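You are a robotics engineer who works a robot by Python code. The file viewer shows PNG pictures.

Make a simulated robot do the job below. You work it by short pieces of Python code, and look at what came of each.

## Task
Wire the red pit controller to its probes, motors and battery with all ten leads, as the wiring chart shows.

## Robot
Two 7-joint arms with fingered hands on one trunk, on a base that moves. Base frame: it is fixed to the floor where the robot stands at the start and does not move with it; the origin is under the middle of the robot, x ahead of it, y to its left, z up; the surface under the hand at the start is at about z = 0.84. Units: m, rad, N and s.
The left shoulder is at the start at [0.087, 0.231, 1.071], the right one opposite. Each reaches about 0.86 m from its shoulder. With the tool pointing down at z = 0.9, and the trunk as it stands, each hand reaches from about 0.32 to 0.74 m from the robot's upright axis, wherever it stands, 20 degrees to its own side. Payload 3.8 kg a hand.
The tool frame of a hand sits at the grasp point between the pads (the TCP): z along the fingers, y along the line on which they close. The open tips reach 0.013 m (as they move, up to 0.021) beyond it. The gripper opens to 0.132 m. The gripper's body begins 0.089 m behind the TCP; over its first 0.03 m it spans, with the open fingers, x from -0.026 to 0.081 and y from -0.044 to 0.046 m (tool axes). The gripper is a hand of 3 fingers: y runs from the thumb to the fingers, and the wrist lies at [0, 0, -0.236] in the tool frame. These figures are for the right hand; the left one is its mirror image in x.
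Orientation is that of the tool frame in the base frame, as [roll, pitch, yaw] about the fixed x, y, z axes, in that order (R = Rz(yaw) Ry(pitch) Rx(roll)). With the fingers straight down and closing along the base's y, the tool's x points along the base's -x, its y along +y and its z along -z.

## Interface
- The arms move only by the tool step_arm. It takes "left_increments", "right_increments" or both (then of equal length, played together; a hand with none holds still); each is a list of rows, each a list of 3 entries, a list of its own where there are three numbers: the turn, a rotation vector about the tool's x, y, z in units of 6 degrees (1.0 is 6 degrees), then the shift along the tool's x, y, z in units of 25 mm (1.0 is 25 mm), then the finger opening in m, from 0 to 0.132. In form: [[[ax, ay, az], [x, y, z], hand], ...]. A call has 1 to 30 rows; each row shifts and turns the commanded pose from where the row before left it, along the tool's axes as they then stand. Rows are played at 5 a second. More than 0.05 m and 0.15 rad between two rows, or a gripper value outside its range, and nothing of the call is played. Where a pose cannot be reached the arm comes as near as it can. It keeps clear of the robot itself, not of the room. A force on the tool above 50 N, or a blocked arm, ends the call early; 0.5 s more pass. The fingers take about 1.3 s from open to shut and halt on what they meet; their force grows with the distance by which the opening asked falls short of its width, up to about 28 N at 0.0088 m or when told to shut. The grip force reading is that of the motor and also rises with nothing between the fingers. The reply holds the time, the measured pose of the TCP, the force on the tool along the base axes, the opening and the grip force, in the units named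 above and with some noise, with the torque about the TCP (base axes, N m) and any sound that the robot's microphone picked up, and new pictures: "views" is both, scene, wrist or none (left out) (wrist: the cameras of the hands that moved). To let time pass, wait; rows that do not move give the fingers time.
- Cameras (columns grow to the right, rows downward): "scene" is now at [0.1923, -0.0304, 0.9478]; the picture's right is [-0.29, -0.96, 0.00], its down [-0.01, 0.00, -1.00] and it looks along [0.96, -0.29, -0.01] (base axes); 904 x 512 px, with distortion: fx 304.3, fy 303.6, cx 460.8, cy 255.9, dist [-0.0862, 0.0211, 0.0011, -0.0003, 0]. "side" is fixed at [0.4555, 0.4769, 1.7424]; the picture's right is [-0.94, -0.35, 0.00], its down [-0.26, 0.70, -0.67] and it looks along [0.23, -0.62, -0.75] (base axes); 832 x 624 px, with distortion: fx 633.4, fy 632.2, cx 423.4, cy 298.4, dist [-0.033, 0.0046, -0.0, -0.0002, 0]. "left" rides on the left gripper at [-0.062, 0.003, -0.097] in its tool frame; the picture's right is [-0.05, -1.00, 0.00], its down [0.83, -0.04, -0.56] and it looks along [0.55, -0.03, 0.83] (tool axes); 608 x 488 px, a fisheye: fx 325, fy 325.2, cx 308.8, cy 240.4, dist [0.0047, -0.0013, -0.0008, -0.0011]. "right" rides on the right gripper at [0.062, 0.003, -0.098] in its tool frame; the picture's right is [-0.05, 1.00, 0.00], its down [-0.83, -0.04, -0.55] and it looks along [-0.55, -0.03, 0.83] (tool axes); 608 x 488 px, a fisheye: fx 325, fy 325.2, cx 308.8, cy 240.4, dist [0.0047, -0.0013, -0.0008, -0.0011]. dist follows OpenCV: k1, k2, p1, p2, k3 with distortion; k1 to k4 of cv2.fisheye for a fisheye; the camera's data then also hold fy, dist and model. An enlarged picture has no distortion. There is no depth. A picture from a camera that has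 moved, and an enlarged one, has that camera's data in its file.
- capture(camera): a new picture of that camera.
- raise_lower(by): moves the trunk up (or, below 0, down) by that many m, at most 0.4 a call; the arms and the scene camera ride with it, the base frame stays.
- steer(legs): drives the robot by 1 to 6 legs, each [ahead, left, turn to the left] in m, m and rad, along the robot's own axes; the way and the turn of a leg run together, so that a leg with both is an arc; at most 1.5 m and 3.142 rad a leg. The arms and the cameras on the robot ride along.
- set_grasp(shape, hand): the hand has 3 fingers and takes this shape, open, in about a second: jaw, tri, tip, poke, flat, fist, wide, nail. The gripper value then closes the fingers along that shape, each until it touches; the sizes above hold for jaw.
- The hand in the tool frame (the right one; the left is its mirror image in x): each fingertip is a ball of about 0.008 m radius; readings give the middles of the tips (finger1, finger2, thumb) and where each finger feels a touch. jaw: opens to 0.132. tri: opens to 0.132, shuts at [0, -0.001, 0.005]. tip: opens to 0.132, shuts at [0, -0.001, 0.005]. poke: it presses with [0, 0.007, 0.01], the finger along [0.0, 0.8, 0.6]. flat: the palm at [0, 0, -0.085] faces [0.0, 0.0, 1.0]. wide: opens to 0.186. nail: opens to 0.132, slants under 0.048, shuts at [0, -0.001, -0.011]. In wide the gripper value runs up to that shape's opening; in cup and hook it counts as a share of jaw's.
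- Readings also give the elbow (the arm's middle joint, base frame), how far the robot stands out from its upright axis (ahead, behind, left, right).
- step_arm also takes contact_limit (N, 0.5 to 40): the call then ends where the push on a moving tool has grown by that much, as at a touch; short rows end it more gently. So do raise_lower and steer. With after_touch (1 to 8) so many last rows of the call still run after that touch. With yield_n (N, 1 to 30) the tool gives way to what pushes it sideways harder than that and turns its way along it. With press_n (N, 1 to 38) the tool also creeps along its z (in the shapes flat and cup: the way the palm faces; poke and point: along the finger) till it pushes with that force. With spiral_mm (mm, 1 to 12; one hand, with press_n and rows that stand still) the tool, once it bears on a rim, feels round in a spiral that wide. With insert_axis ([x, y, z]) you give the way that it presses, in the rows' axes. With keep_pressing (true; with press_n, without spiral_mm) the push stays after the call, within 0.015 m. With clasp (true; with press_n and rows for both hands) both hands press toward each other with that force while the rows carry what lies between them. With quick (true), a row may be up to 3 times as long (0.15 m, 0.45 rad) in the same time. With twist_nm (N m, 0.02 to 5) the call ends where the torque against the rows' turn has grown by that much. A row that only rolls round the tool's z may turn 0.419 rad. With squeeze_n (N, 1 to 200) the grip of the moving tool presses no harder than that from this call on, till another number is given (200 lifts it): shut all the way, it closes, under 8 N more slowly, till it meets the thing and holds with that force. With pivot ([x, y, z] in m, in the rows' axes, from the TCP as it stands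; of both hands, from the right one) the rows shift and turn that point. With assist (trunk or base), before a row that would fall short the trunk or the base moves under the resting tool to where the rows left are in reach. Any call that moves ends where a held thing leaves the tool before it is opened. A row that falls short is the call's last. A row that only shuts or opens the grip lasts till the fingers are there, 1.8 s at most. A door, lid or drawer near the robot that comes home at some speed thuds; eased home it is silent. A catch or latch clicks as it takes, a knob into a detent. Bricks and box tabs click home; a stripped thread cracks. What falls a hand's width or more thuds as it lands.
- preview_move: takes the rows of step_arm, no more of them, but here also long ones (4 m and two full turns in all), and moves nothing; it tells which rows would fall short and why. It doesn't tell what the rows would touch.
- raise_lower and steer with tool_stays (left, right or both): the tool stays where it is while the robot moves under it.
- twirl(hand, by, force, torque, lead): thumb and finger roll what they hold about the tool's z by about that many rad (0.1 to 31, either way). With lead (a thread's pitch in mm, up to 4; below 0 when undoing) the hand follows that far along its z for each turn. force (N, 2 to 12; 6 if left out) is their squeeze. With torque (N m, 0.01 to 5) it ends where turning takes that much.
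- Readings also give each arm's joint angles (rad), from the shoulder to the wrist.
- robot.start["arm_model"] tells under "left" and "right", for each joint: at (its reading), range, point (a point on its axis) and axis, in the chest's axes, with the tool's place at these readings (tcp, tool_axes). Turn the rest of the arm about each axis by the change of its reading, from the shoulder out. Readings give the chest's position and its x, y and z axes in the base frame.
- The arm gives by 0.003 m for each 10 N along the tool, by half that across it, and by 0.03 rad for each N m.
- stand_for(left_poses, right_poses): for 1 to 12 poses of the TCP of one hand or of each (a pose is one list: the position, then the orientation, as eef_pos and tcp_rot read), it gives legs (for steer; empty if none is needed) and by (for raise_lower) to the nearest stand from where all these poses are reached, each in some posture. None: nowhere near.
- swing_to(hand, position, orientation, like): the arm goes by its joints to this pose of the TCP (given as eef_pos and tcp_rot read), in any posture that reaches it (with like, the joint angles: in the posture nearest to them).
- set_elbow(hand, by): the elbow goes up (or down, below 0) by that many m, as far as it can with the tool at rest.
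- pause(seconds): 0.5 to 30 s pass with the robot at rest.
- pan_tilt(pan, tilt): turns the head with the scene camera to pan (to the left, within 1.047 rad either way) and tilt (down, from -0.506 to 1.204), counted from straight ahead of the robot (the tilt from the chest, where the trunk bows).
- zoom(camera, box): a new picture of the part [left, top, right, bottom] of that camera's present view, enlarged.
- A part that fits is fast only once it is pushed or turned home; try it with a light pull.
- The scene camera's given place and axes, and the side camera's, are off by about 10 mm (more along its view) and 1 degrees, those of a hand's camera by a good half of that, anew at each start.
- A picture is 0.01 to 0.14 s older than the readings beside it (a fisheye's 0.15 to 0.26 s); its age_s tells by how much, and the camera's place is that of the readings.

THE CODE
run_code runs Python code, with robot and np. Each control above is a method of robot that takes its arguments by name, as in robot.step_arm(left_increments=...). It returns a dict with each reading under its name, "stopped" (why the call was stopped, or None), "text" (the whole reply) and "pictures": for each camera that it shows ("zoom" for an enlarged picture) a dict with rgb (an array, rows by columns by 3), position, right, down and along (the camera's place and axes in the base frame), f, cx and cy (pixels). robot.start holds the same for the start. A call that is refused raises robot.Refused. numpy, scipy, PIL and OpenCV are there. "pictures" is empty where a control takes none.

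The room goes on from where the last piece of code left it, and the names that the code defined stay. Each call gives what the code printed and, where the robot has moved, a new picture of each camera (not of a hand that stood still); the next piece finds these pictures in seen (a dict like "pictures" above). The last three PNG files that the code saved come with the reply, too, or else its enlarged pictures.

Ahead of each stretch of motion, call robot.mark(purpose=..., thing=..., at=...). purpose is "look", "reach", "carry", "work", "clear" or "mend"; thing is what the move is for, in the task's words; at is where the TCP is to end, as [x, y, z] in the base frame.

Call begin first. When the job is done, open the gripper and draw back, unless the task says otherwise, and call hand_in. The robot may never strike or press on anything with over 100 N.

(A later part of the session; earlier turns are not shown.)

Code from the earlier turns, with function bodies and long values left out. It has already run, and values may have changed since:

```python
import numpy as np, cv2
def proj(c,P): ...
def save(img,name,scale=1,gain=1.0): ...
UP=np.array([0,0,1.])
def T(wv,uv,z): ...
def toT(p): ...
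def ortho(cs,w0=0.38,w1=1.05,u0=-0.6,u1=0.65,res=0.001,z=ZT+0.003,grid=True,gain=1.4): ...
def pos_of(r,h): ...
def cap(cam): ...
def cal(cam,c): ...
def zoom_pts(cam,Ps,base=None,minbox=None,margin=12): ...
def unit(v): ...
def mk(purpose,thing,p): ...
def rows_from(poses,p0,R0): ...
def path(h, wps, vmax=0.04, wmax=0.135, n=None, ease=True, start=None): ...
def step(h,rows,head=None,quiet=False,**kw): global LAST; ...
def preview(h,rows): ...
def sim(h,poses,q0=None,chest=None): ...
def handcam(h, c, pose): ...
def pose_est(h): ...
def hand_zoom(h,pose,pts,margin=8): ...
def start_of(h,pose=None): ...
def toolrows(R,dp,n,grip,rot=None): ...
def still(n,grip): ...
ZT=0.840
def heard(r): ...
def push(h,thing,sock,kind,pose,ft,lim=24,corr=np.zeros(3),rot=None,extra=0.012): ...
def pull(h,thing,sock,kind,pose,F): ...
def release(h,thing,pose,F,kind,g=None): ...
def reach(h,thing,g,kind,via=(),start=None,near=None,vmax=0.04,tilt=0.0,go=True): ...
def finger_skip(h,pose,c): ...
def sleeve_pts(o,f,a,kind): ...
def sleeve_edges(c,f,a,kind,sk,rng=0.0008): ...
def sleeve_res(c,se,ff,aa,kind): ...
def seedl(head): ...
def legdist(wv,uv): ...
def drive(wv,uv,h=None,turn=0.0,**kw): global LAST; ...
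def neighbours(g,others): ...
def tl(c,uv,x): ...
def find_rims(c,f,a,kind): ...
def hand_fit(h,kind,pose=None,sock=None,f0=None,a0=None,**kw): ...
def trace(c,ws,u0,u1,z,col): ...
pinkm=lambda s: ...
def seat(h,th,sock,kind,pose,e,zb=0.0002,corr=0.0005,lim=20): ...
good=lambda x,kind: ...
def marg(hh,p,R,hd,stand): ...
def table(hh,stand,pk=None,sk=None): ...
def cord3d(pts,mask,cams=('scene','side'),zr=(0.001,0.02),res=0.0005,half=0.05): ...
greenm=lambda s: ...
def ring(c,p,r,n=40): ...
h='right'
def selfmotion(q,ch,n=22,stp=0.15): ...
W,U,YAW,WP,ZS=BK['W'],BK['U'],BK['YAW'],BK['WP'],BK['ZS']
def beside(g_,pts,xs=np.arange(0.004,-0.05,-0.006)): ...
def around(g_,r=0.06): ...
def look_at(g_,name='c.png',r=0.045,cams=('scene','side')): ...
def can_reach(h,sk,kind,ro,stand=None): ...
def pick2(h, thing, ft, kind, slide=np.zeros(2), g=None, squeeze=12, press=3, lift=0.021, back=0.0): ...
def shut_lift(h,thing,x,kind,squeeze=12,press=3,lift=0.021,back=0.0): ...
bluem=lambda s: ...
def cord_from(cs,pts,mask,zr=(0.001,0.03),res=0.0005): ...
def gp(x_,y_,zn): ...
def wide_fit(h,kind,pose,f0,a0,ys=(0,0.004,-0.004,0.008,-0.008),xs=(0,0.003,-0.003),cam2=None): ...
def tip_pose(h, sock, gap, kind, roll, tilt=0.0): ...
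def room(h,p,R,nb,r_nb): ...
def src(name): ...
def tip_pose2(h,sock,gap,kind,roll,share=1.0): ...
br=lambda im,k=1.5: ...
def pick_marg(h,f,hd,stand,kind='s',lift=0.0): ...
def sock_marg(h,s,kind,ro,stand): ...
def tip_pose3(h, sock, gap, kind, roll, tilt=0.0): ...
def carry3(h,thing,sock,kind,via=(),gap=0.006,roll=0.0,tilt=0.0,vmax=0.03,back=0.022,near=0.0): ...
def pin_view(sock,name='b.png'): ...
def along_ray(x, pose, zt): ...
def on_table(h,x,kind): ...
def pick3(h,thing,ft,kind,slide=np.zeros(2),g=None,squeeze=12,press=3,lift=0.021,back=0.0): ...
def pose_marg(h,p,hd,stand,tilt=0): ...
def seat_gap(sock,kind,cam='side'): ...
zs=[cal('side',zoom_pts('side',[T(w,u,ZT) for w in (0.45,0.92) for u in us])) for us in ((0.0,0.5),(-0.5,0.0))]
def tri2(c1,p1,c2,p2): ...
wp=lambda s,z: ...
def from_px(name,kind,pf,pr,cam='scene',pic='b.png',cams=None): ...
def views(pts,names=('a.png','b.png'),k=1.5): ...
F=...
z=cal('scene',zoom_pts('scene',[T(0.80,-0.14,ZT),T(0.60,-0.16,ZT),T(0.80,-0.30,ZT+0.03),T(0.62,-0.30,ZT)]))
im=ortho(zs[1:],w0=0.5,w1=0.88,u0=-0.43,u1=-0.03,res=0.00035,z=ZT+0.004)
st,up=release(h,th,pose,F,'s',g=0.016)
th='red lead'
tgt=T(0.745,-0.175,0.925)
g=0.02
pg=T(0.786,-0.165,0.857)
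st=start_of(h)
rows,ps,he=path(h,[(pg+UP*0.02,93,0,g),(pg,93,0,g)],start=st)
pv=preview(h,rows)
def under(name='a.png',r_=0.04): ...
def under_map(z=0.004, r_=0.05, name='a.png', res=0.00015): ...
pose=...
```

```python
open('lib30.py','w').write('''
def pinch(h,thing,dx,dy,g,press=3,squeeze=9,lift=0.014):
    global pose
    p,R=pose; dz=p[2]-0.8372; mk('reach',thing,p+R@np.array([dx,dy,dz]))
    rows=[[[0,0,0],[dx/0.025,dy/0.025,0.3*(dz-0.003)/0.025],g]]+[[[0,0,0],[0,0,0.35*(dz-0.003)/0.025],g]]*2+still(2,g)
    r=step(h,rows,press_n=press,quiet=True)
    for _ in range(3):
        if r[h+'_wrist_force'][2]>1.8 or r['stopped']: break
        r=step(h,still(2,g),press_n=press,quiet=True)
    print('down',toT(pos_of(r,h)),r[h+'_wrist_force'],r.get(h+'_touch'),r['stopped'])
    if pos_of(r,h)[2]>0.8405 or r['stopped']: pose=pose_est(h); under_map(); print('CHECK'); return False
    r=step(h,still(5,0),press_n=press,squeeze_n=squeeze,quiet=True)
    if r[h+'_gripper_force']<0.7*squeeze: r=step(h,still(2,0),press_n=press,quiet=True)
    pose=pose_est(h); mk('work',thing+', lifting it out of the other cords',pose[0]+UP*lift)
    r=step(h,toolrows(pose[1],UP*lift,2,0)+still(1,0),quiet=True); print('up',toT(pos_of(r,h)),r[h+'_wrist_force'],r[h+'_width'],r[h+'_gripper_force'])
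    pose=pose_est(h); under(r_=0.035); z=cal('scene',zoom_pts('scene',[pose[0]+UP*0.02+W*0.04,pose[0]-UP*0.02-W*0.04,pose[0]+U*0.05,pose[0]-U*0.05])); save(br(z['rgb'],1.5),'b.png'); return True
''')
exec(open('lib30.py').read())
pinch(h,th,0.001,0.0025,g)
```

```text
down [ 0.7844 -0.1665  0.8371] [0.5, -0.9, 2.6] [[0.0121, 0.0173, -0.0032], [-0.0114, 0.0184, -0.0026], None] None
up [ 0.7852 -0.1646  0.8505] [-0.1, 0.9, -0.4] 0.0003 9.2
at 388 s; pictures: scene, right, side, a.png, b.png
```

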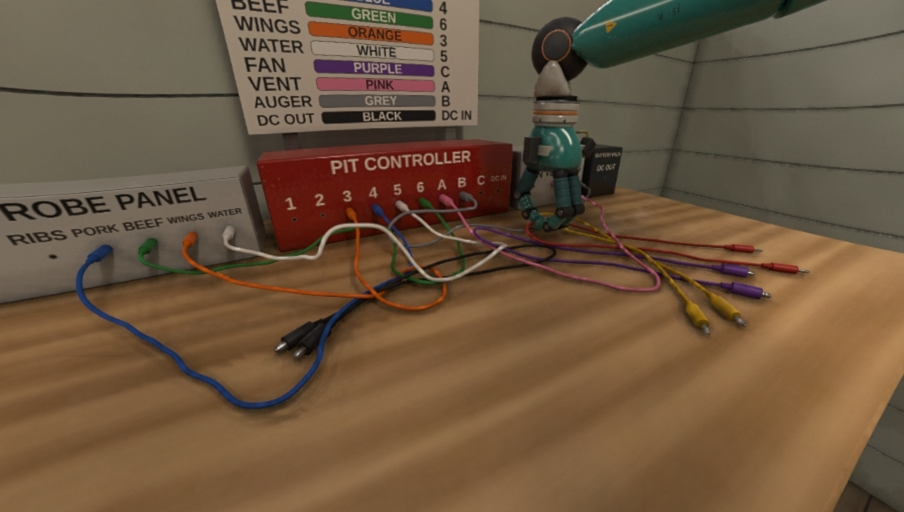

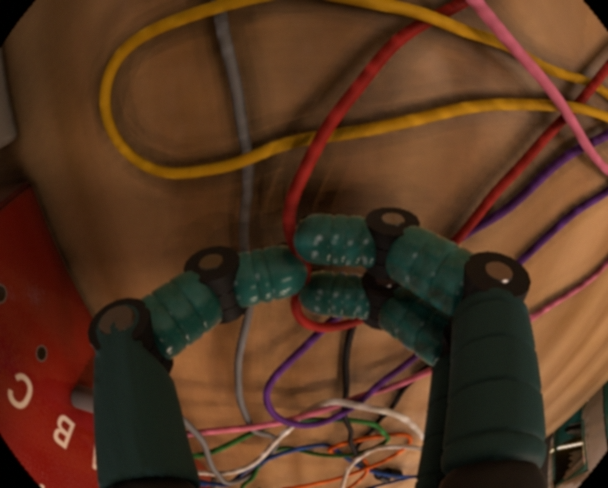

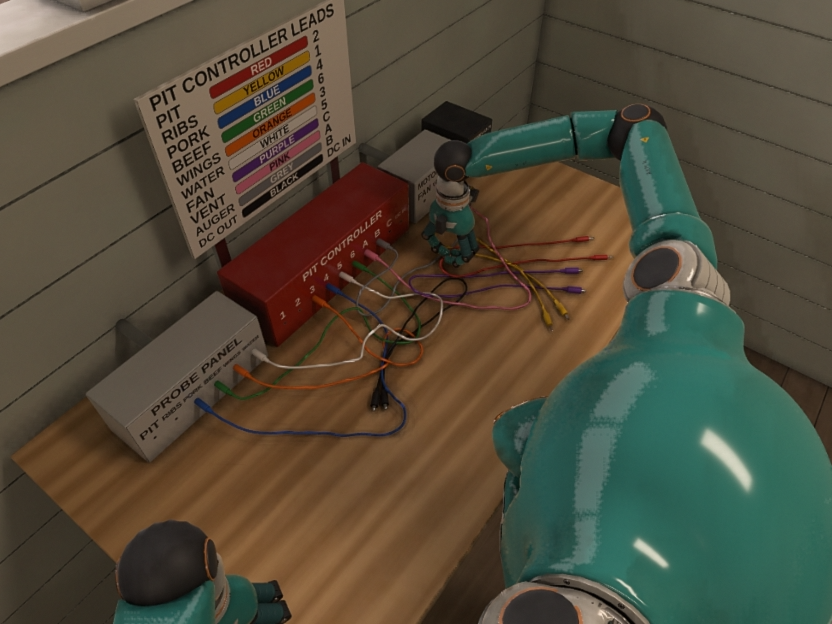

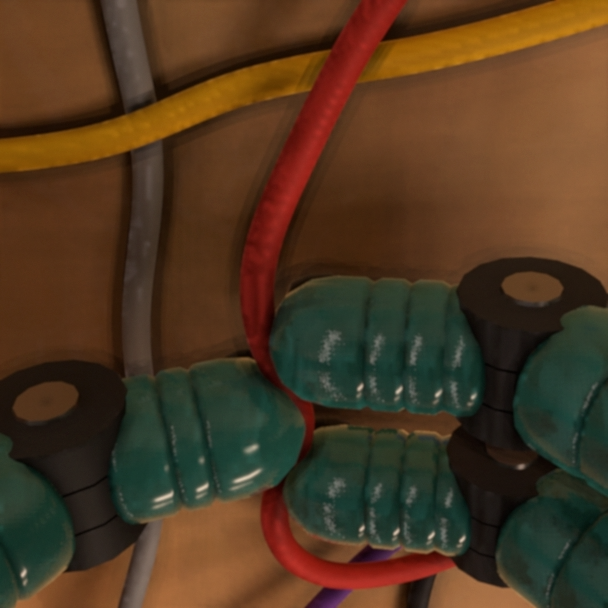

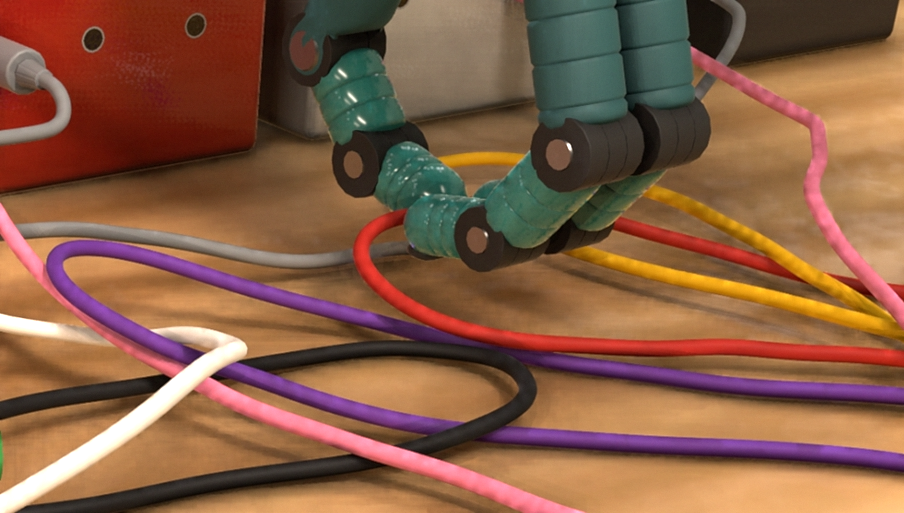

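```python
st=start_of(h)
full=[(T(0.775,-0.19,0.95),75,0,0),(T(0.755,-0.215,1.08),45,15,0),(T(0.745,-0.22,1.29),10,45,0),(T(0.68,0.1,1.29),10,45,0),(T(0.62,0.44,1.27),20,45,0)]
rows,ps,he=path(h,full,start=st); print(len(rows),sim(h,ps)); print(preview(h,rows_from(ps[1::2],*st[:2]))[:500])
rows,ps,he=path(h,full[:2],vmax=0.025,start=st); pv=preview(h,rows)
if pv.startswith('every'):
    mk('work',th+', lifting it out of the other cords',T(0.745,-0.22,1.29))
    r=step(h,rows+still(1,0),head=he); pose=pose_est(h); views([T(0.80,-0.14,ZT+0.08),T(0.55,-0.16,ZT),T(0.80,-0.32,ZT+0.03),T(0.58,-0.34,ZT)])
```

```text
31 (array([-0.14  ,  2.5456,  1.4314,  1.784 , -1.2776,  1.1917,  2.982 ]), np.float64(0.3156), np.float64(0.02))
right hand would fall short: row 12, 13, 14, 15 (row 12: joint 2 at its end (1 is at the shoulder); short by 0.038 m and 0.0 rad; another posture of the arm reaches the last pose; with assist the robot looks for a place from which the rows are in reach)
right fingertips at the last pose, as now bent (base frame): [[0.702, 0.231, 1.271], [0.718, 0.231, 1.288], [0.71, 0.218, 1.28]]
t=390.9 right T=[ 0.7532 -0.214   1.0806] head 44.7 tilt 15.4 roll [ 0.  0. -0.] F(w,u,z)=[ 0.7  0.4 -0.6] width 0.0003 gf 9.0 q=[ 1.27  2.03 -0.89  1.75 -1.06  1.4   1.11] stop=None
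   > right joints allow a turn about the tool's z of: [1.92, -4.014]
   > stops so far: 1
at 391 s; pictures: scene, right, side, a.png, b.png
```

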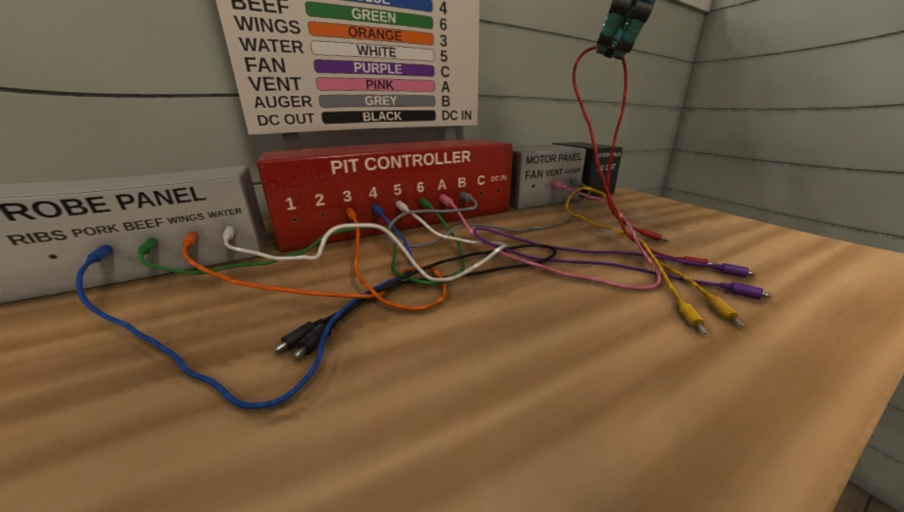

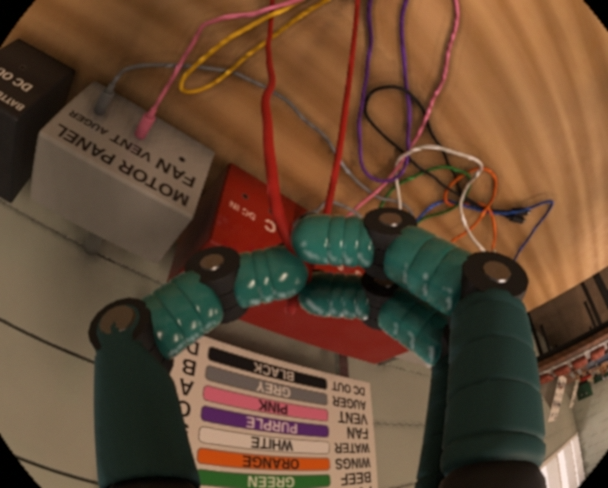

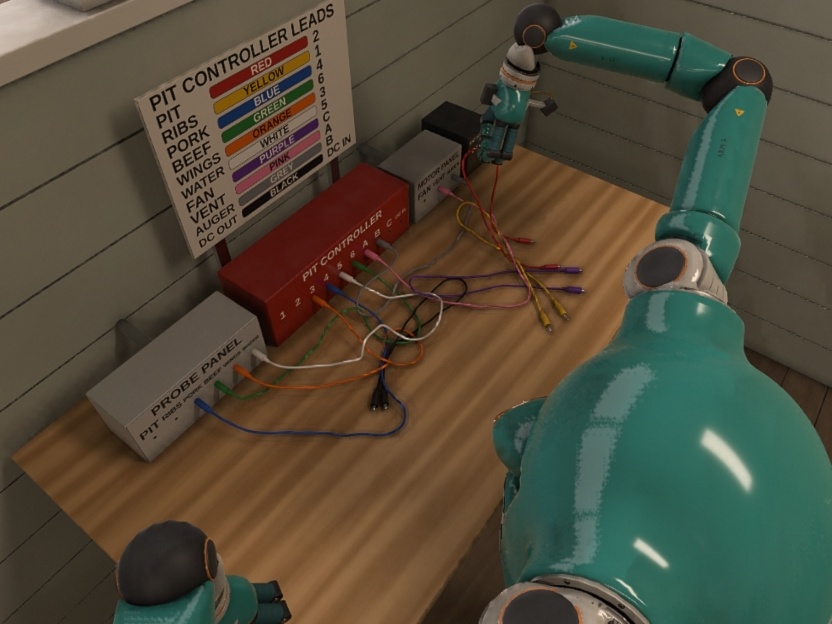

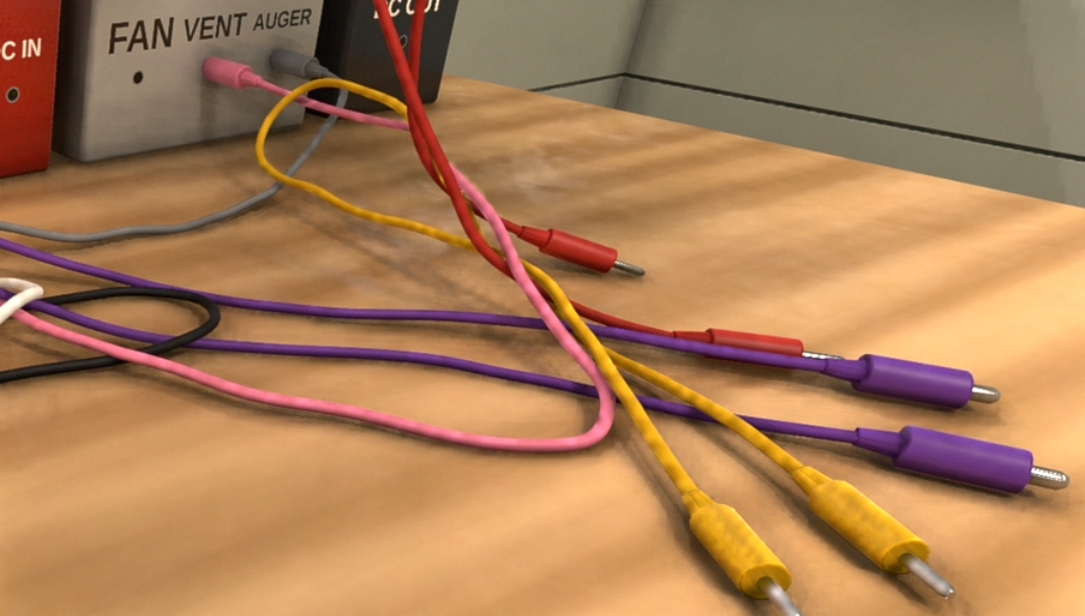

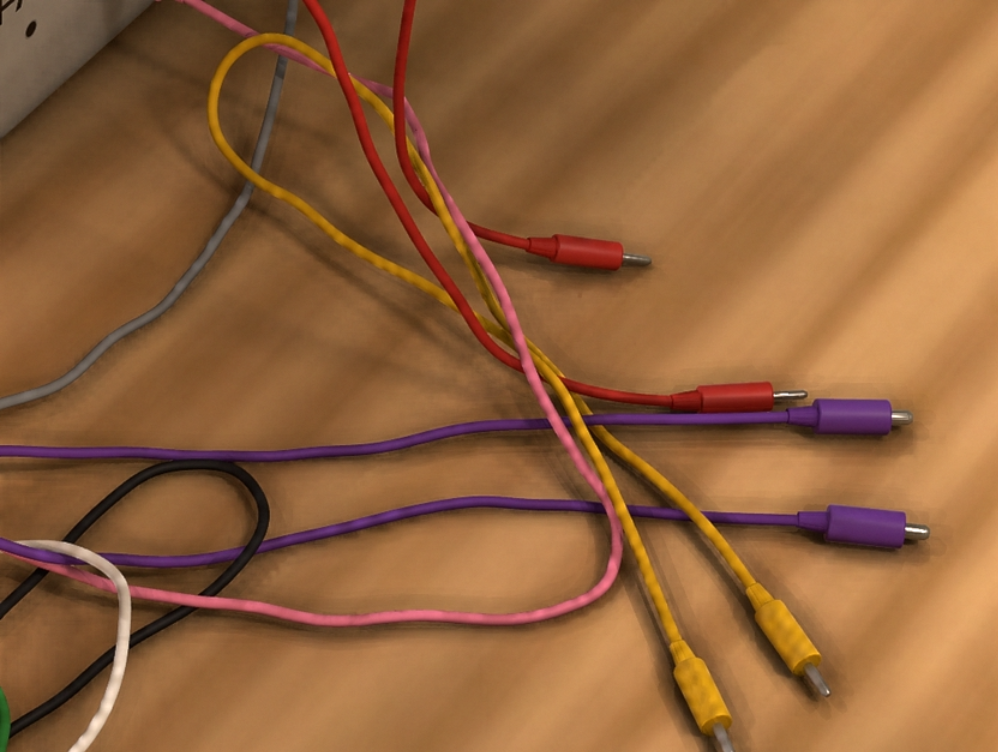

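```python
st=start_of(h); res_=[]
def coarse(ps,st): 
    k=int(np.ceil(len(ps)/28)); return rows_from(ps[k-1::k]+([ps[-1]] if len(ps)%k else []),*st[:2])
for hd1,ti1,wm,hd2,ti2,hd3,ti3 in [(45,30,0.78,45,30,50,30),(30,30,0.78,30,30,40,30),(20,25,0.78,20,25,30,25),(45,40,0.78,60,40,70,40),(45,25,0.75,60,25,70,25),(20,35,0.8,35,35,55,35),(0,30,0.78,20,30,45,30),(45,20,0.72,45,20,60,20)]:
    full=[(T(0.745,-0.225,1.28),hd1,ti1,0),(T(wm,0.1,1.28),hd2,ti2,0),(T(0.63,0.44,1.27),hd3,ti3,0)]
    rows,ps,he=path(h,full,start=st); s_=sim(h,ps); pv=preview(h,coarse(ps,st))
    print((hd1,ti1,wm,hd2,ti2,hd3,ti3),np.round(s_[0],2),s_[1:],pv.split('\n')[0][:130])
```

```text
(45, 30, 0.78, 45, 30, 50, 30) [ 2.53  0.47 -1.2   1.37 -1.3   1.46  2.43] (np.float64(0.0), np.float64(0.14)) every row is in reach
(30, 30, 0.78, 30, 30, 40, 30) [ 2.58  0.43 -1.24  1.34 -1.31  1.51  2.6 ] (np.float64(0.0), np.float64(0.16)) every row is in reach
(20, 25, 0.78, 20, 25, 30, 25) [ 2.66  0.36 -1.34  1.18 -1.19  1.57  2.67] (np.float64(0.0), np.float64(0.03)) every row is in reach
(45, 40, 0.78, 60, 40, 70, 40) [ 2.34  0.59 -1.05  1.58 -1.4   1.29  2.18] (np.float64(0.0), np.float64(0.42)) every row is in reach
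(45, 25, 0.75, 60, 25, 70, 25) [ 2.5   0.47 -1.2   1.25 -1.13  1.47  1.98] (np.float64(0.006), np.float64(0.02)) every row is in reach
(20, 35, 0.8, 35, 35, 55, 35) [ 2.45  0.51 -1.12  1.49 -1.41  1.42  2.43] (np.float64(0.0), np.float64(0.22)) every row is in reach
(0, 30, 0.78, 20, 30, 45, 30) [ 2.56  0.45 -1.22  1.36 -1.31  1.48  2.52] (np.float64(0.0), np.float64(0.04)) every row is in reach
(45, 20, 0.72, 45, 20, 60, 20) [ 2.57  0.4  -1.28  1.12 -1.08  1.55  2.09] (np.float64(0.0265), np.float64(0.02)) every row is in reach
at 391 s; pictures: scene, side
```

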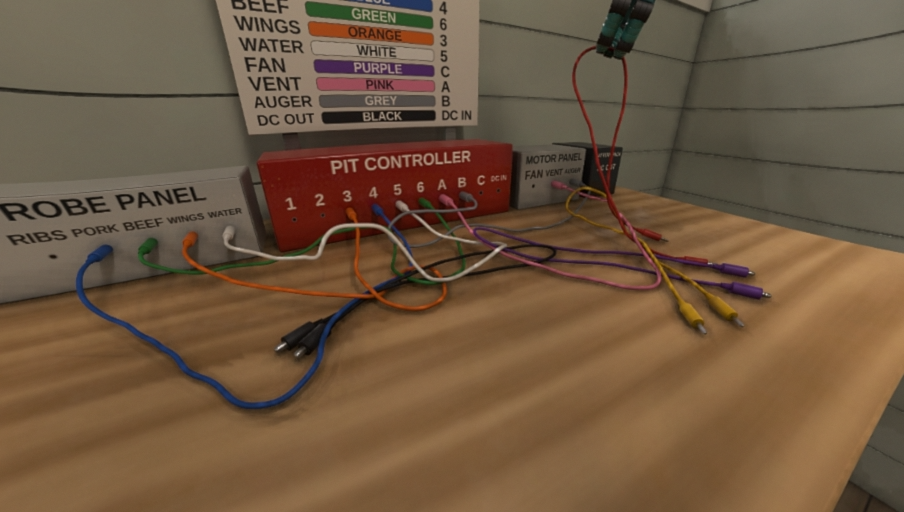

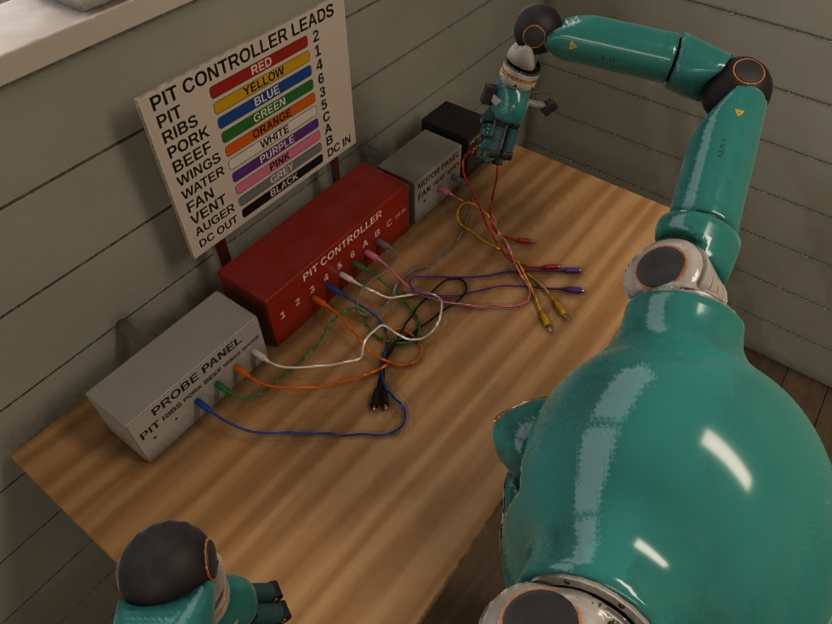

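```python
rows,ps,he=path(h,[(T(0.74,-0.225,1.28),45,40,0)],vmax=0.02,start=st); pv=preview(h,rows); print(len(rows),pv[:60])
r=step(h,rows+still(1,0),head=he); print(heard(r)); pose=pose_est(h); views([T(0.80,-0.14,ZT+0.13),T(0.55,-0.16,ZT),T(0.80,-0.32,ZT+0.03),T(0.58,-0.34,ZT)])
```

```text
12 every row is in reach
right fingertips at the last pose, as 
t=393.7 right T=[ 0.7403 -0.2258  1.2799] head 45.1 tilt 39.9 roll [ 0.1  0.  -0.1] F(w,u,z)=[-0.4  0.7  0.5] width 0.0003 gf 8.8 q=[ 1.48  2.11 -0.7   1.44 -0.79  1.58  1.  ] stop=None
   > right joints allow a turn about the tool's z of: [2.443, -4.014]
   > stops so far: 1
[]
at 395 s; pictures: scene, right, side, a.png, b.png
```

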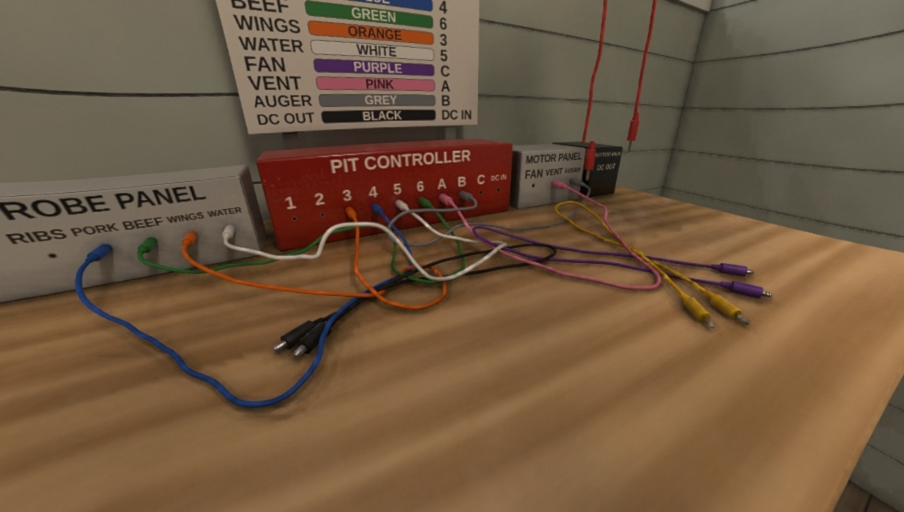

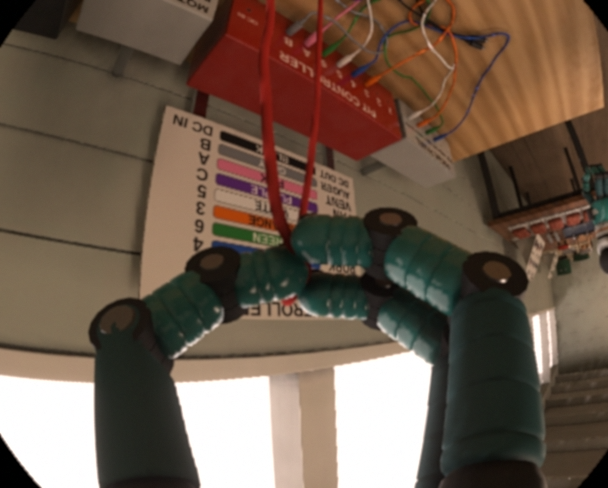

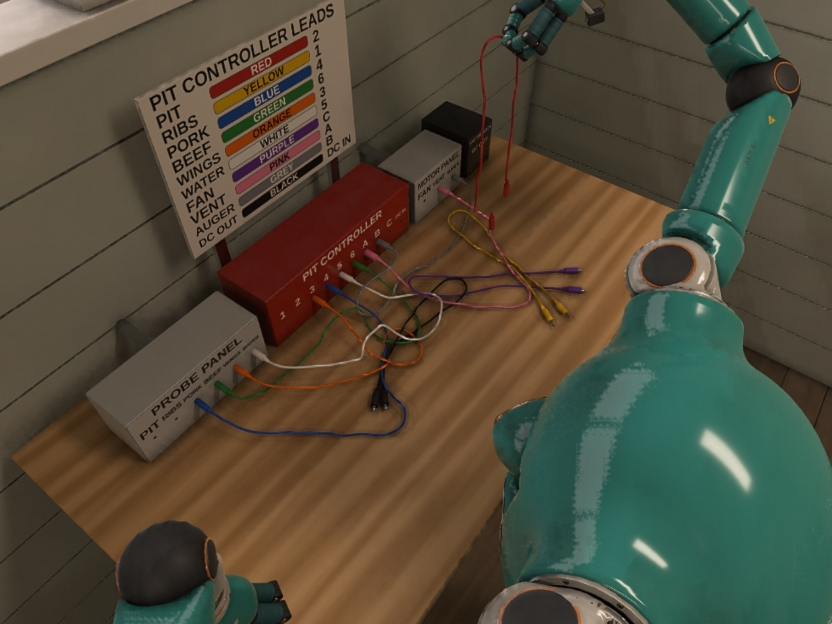

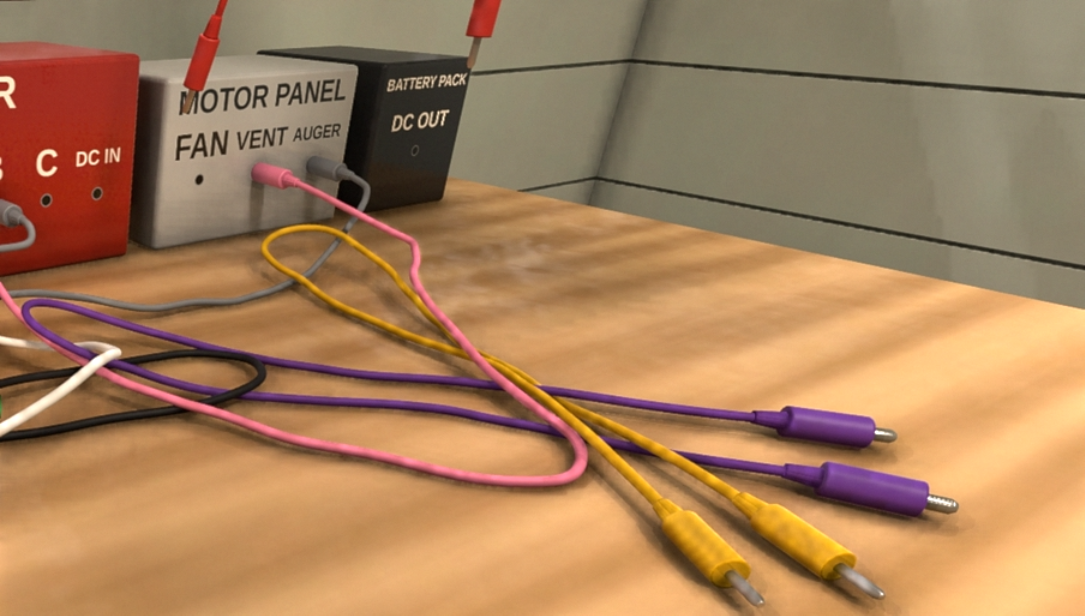

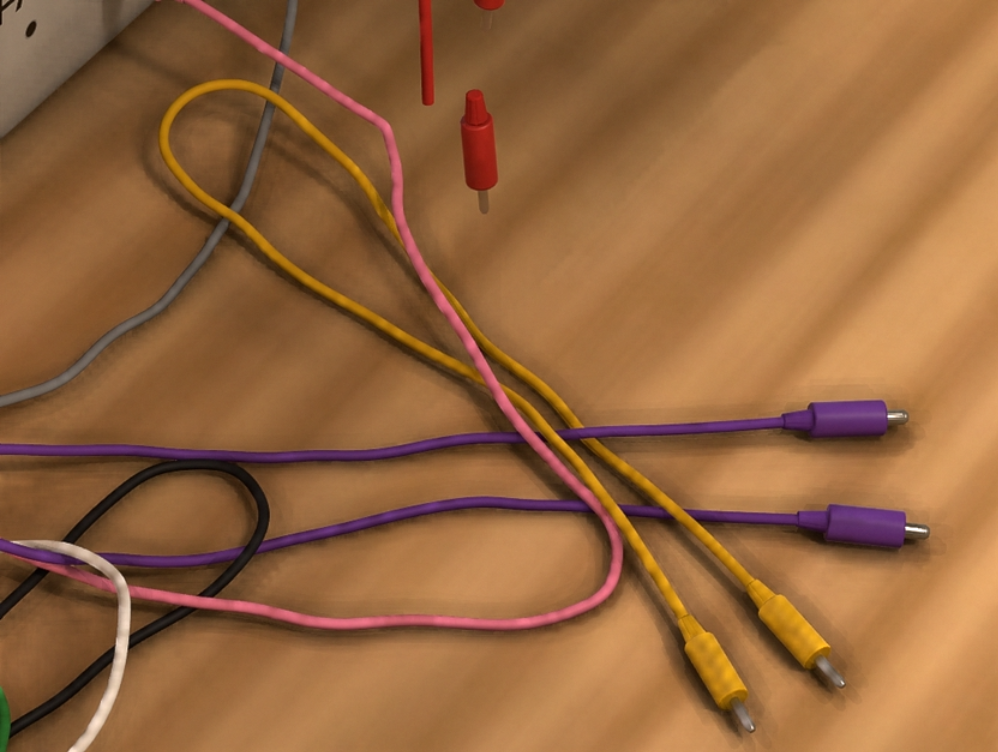

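```python
st=start_of(h); rows,ps,he=path(h,[(T(0.76,0.1,1.28),45,40,0),(T(0.61,0.44,1.24),30,35,0)],vmax=0.03,start=st); pv=preview(h,rows); print(len(rows),sim(h,ps),pv[:160])
if pv.startswith('every'):
    mk('carry',th+' to a clear spot',T(0.585,0.17,0.89)); r=step(h,rows+still(3,0),head=he); print(heard(r)); pose=pose_est(h)
```

```text
25 (array([ 2.5914,  0.4044, -1.2488,  1.5053, -1.4401,  1.5159,  2.9501]), np.float64(0.0), np.float64(0.05)) every row is in reach
right fingertips at the last pose, as now bent (base frame): [[0.694, 0.247, 1.242], [0.713, 0.252, 1.256], [0.706, 0.238, 1.25]]
t=403.1 right T=[0.6106 0.4397 1.242 ] head 30.2 tilt 35.1 roll [-0.1  0.   0.1] F(w,u,z)=[ 0.1 -0.6 -0.8] width 0.0003 gf 9.3 q=[ 2.42  0.33 -1.03  1.51 -1.64  1.71  2.96] stop=None
   > left_mean force: [0.15, -0.02, -0.1]
   > right_mean force: [0.17, 0.01, -0.63]
   > right joints allow a turn about the tool's z of: [0.0, -5.934]
   > stops so far: 1
[]
at 403 s; pictures: scene, right, side
```

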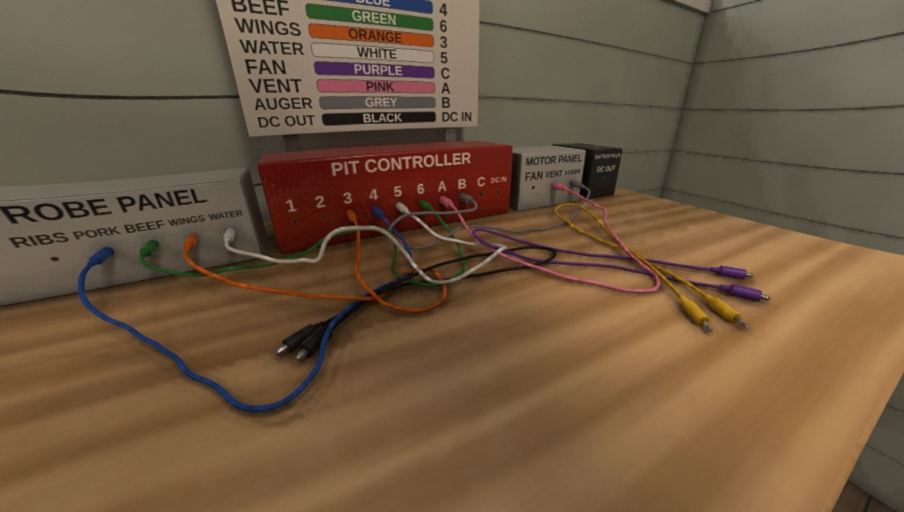

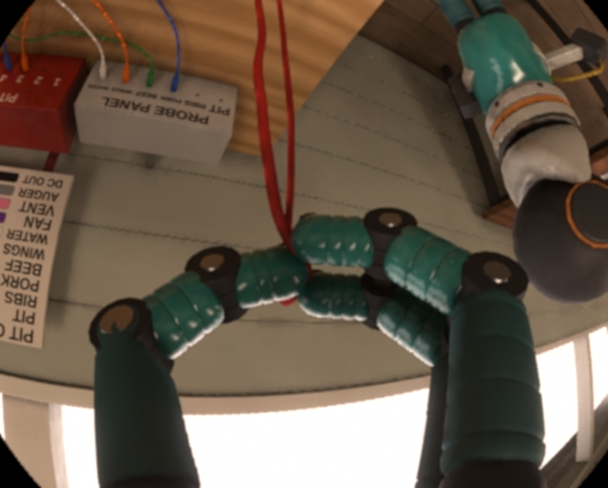

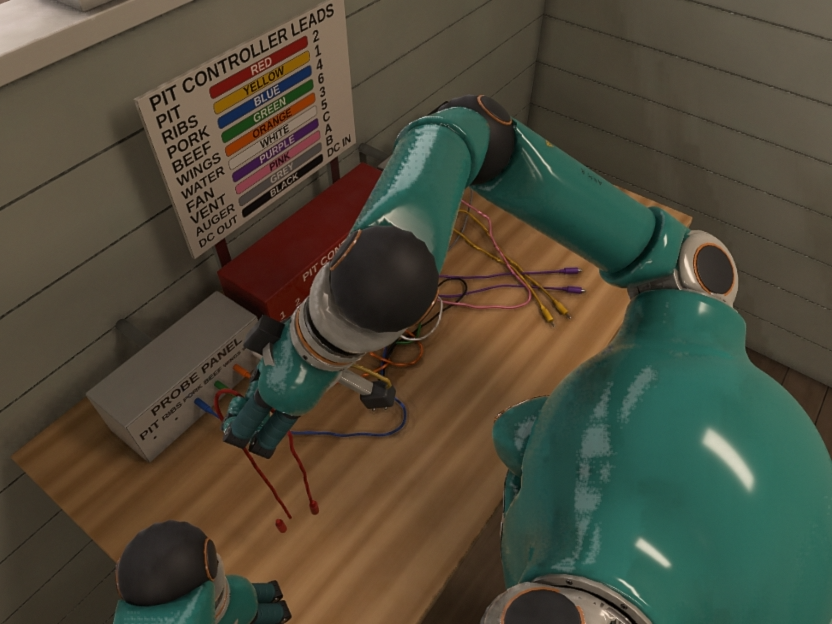

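```python
st=start_of(h)
wps=[(T(0.61,0.432,1.205),33,33,0),(T(0.607,0.395,1.155),36,28,0),(T(0.60,0.33,1.09),38,20,0),(T(0.595,0.25,1.0),38,10,0),(T(0.592,0.195,0.925),35,3,0),(T(0.59,0.175,0.875),33,0,0)]
rows,ps,he=path(h,wps,vmax=0.028,start=st); pv=preview(h,rows); print(len(rows),sim(h,ps),pv[:160])
if pv.startswith('every'):
    r=step(h,rows+still(1,0),head=he); print(heard(r)); pose=pose_est(h)
```

```text
18 (array([ 1.8789,  0.8505, -1.6502,  2.2838, -1.64  ,  1.2202,  2.9794]), np.float64(0.0), np.float64(0.02)) every row is in reach
right fingertips at the last pose, as now bent (base frame): [[0.6, 0.0, 0.886], [0.624, 0.006, 0.886], [0.615, -0.008, 0.887]]
t=410.0 right T=[0.587  0.1745 0.8762] head 32.8 tilt -0.3 roll [-0.1 -0.  -0. ] F(w,u,z)=[-0.2  0.3  0.1] width 0.0003 gf 9.1 q=[ 1.6   0.83 -1.34  2.29 -1.71  1.5   2.96] stop=None
   > right joints allow a turn about the tool's z of: [0.0, -5.934]
   > stops so far: 1
[]
at 410 s; pictures: scene, right, side
```

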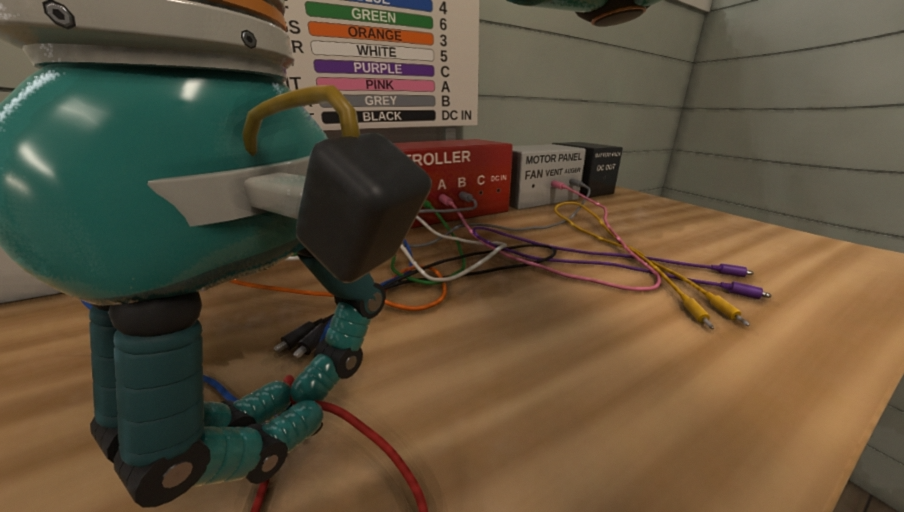

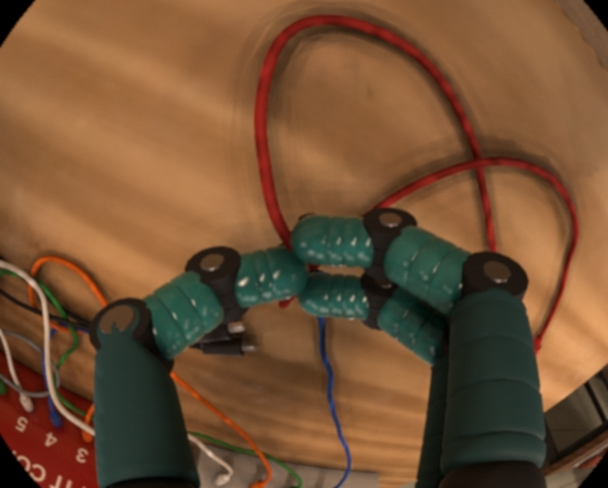

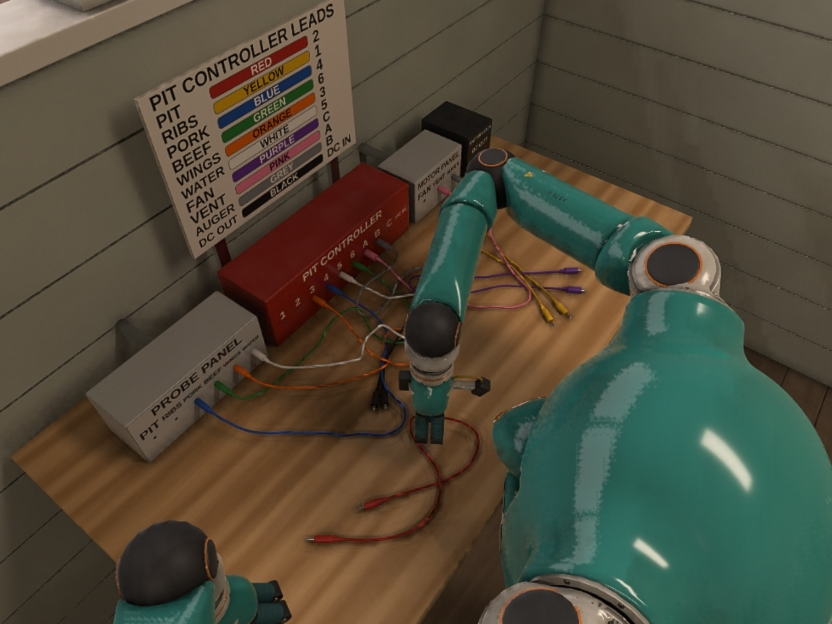

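```python
mk('clear',th,pose[0]+UP*0.06); r=step(h,toolrows(pose[1],-UP*0.012,1,0.008)+still(1,0.02)+still(1,0.022),quiet=True); print(r[h+'_width'],heard(r))
st=start_of(h); rows,ps,he=path(h,[(st[0]+UP*0.04+W*0.01,40,0,0.022),(T(0.66,0.10,0.96),55,0,0.02)],start=st)
r=step(h,rows+still(1,0.02),head=he); pose=pose_est(h)
z=cal('scene',zoom_pts('scene',[T(0.85,-0.0,ZT),T(0.64,-0.0,ZT),T(0.85,-0.25,ZT+0.03),T(0.64,-0.25,ZT)])); save(cv2.resize(br(z['rgb'],1.5),None,fx=1.5,fy=1.5),'b.png')
ch=handcam(h,cap(h),pose); cd=cal('side',zoom_pts('side',[T(w,u,ZT) for w in (0.45,0.92) for u in (0.1,0.55)]))
save(ortho([cd],w0=0.42,w1=0.93,u0=0.0,u1=0.6,res=0.0007,z=ZT+0.003),'a.png')
cd2=cal('side',zoom_pts('side',[T(w,u,ZT) for w in (0.5,0.9) for u in (-0.4,0.0)])); save(ortho([cd2],w0=0.48,w1=0.9,u0=-0.42,u1=0.05,res=0.0005,z=ZT+0.003),'c.png')
```

```text
0.0213 []
t=412.7 right T=[0.6581 0.0995 0.9601] head 54.8 tilt -0.0 roll [ 0.1 -0.  -0. ] F(w,u,z)=[-0.3 -0.1 -0.2] width 0.0213 gf 0.1 q=[ 1.67  1.17 -1.18  2.23 -1.45  1.56  2.22] stop=None
   > right joints allow a turn about the tool's z of: [0.698, -5.236]
   > stops so far: 1
at 413 s; pictures: scene, right, side, b.png, a.png, c.png
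```

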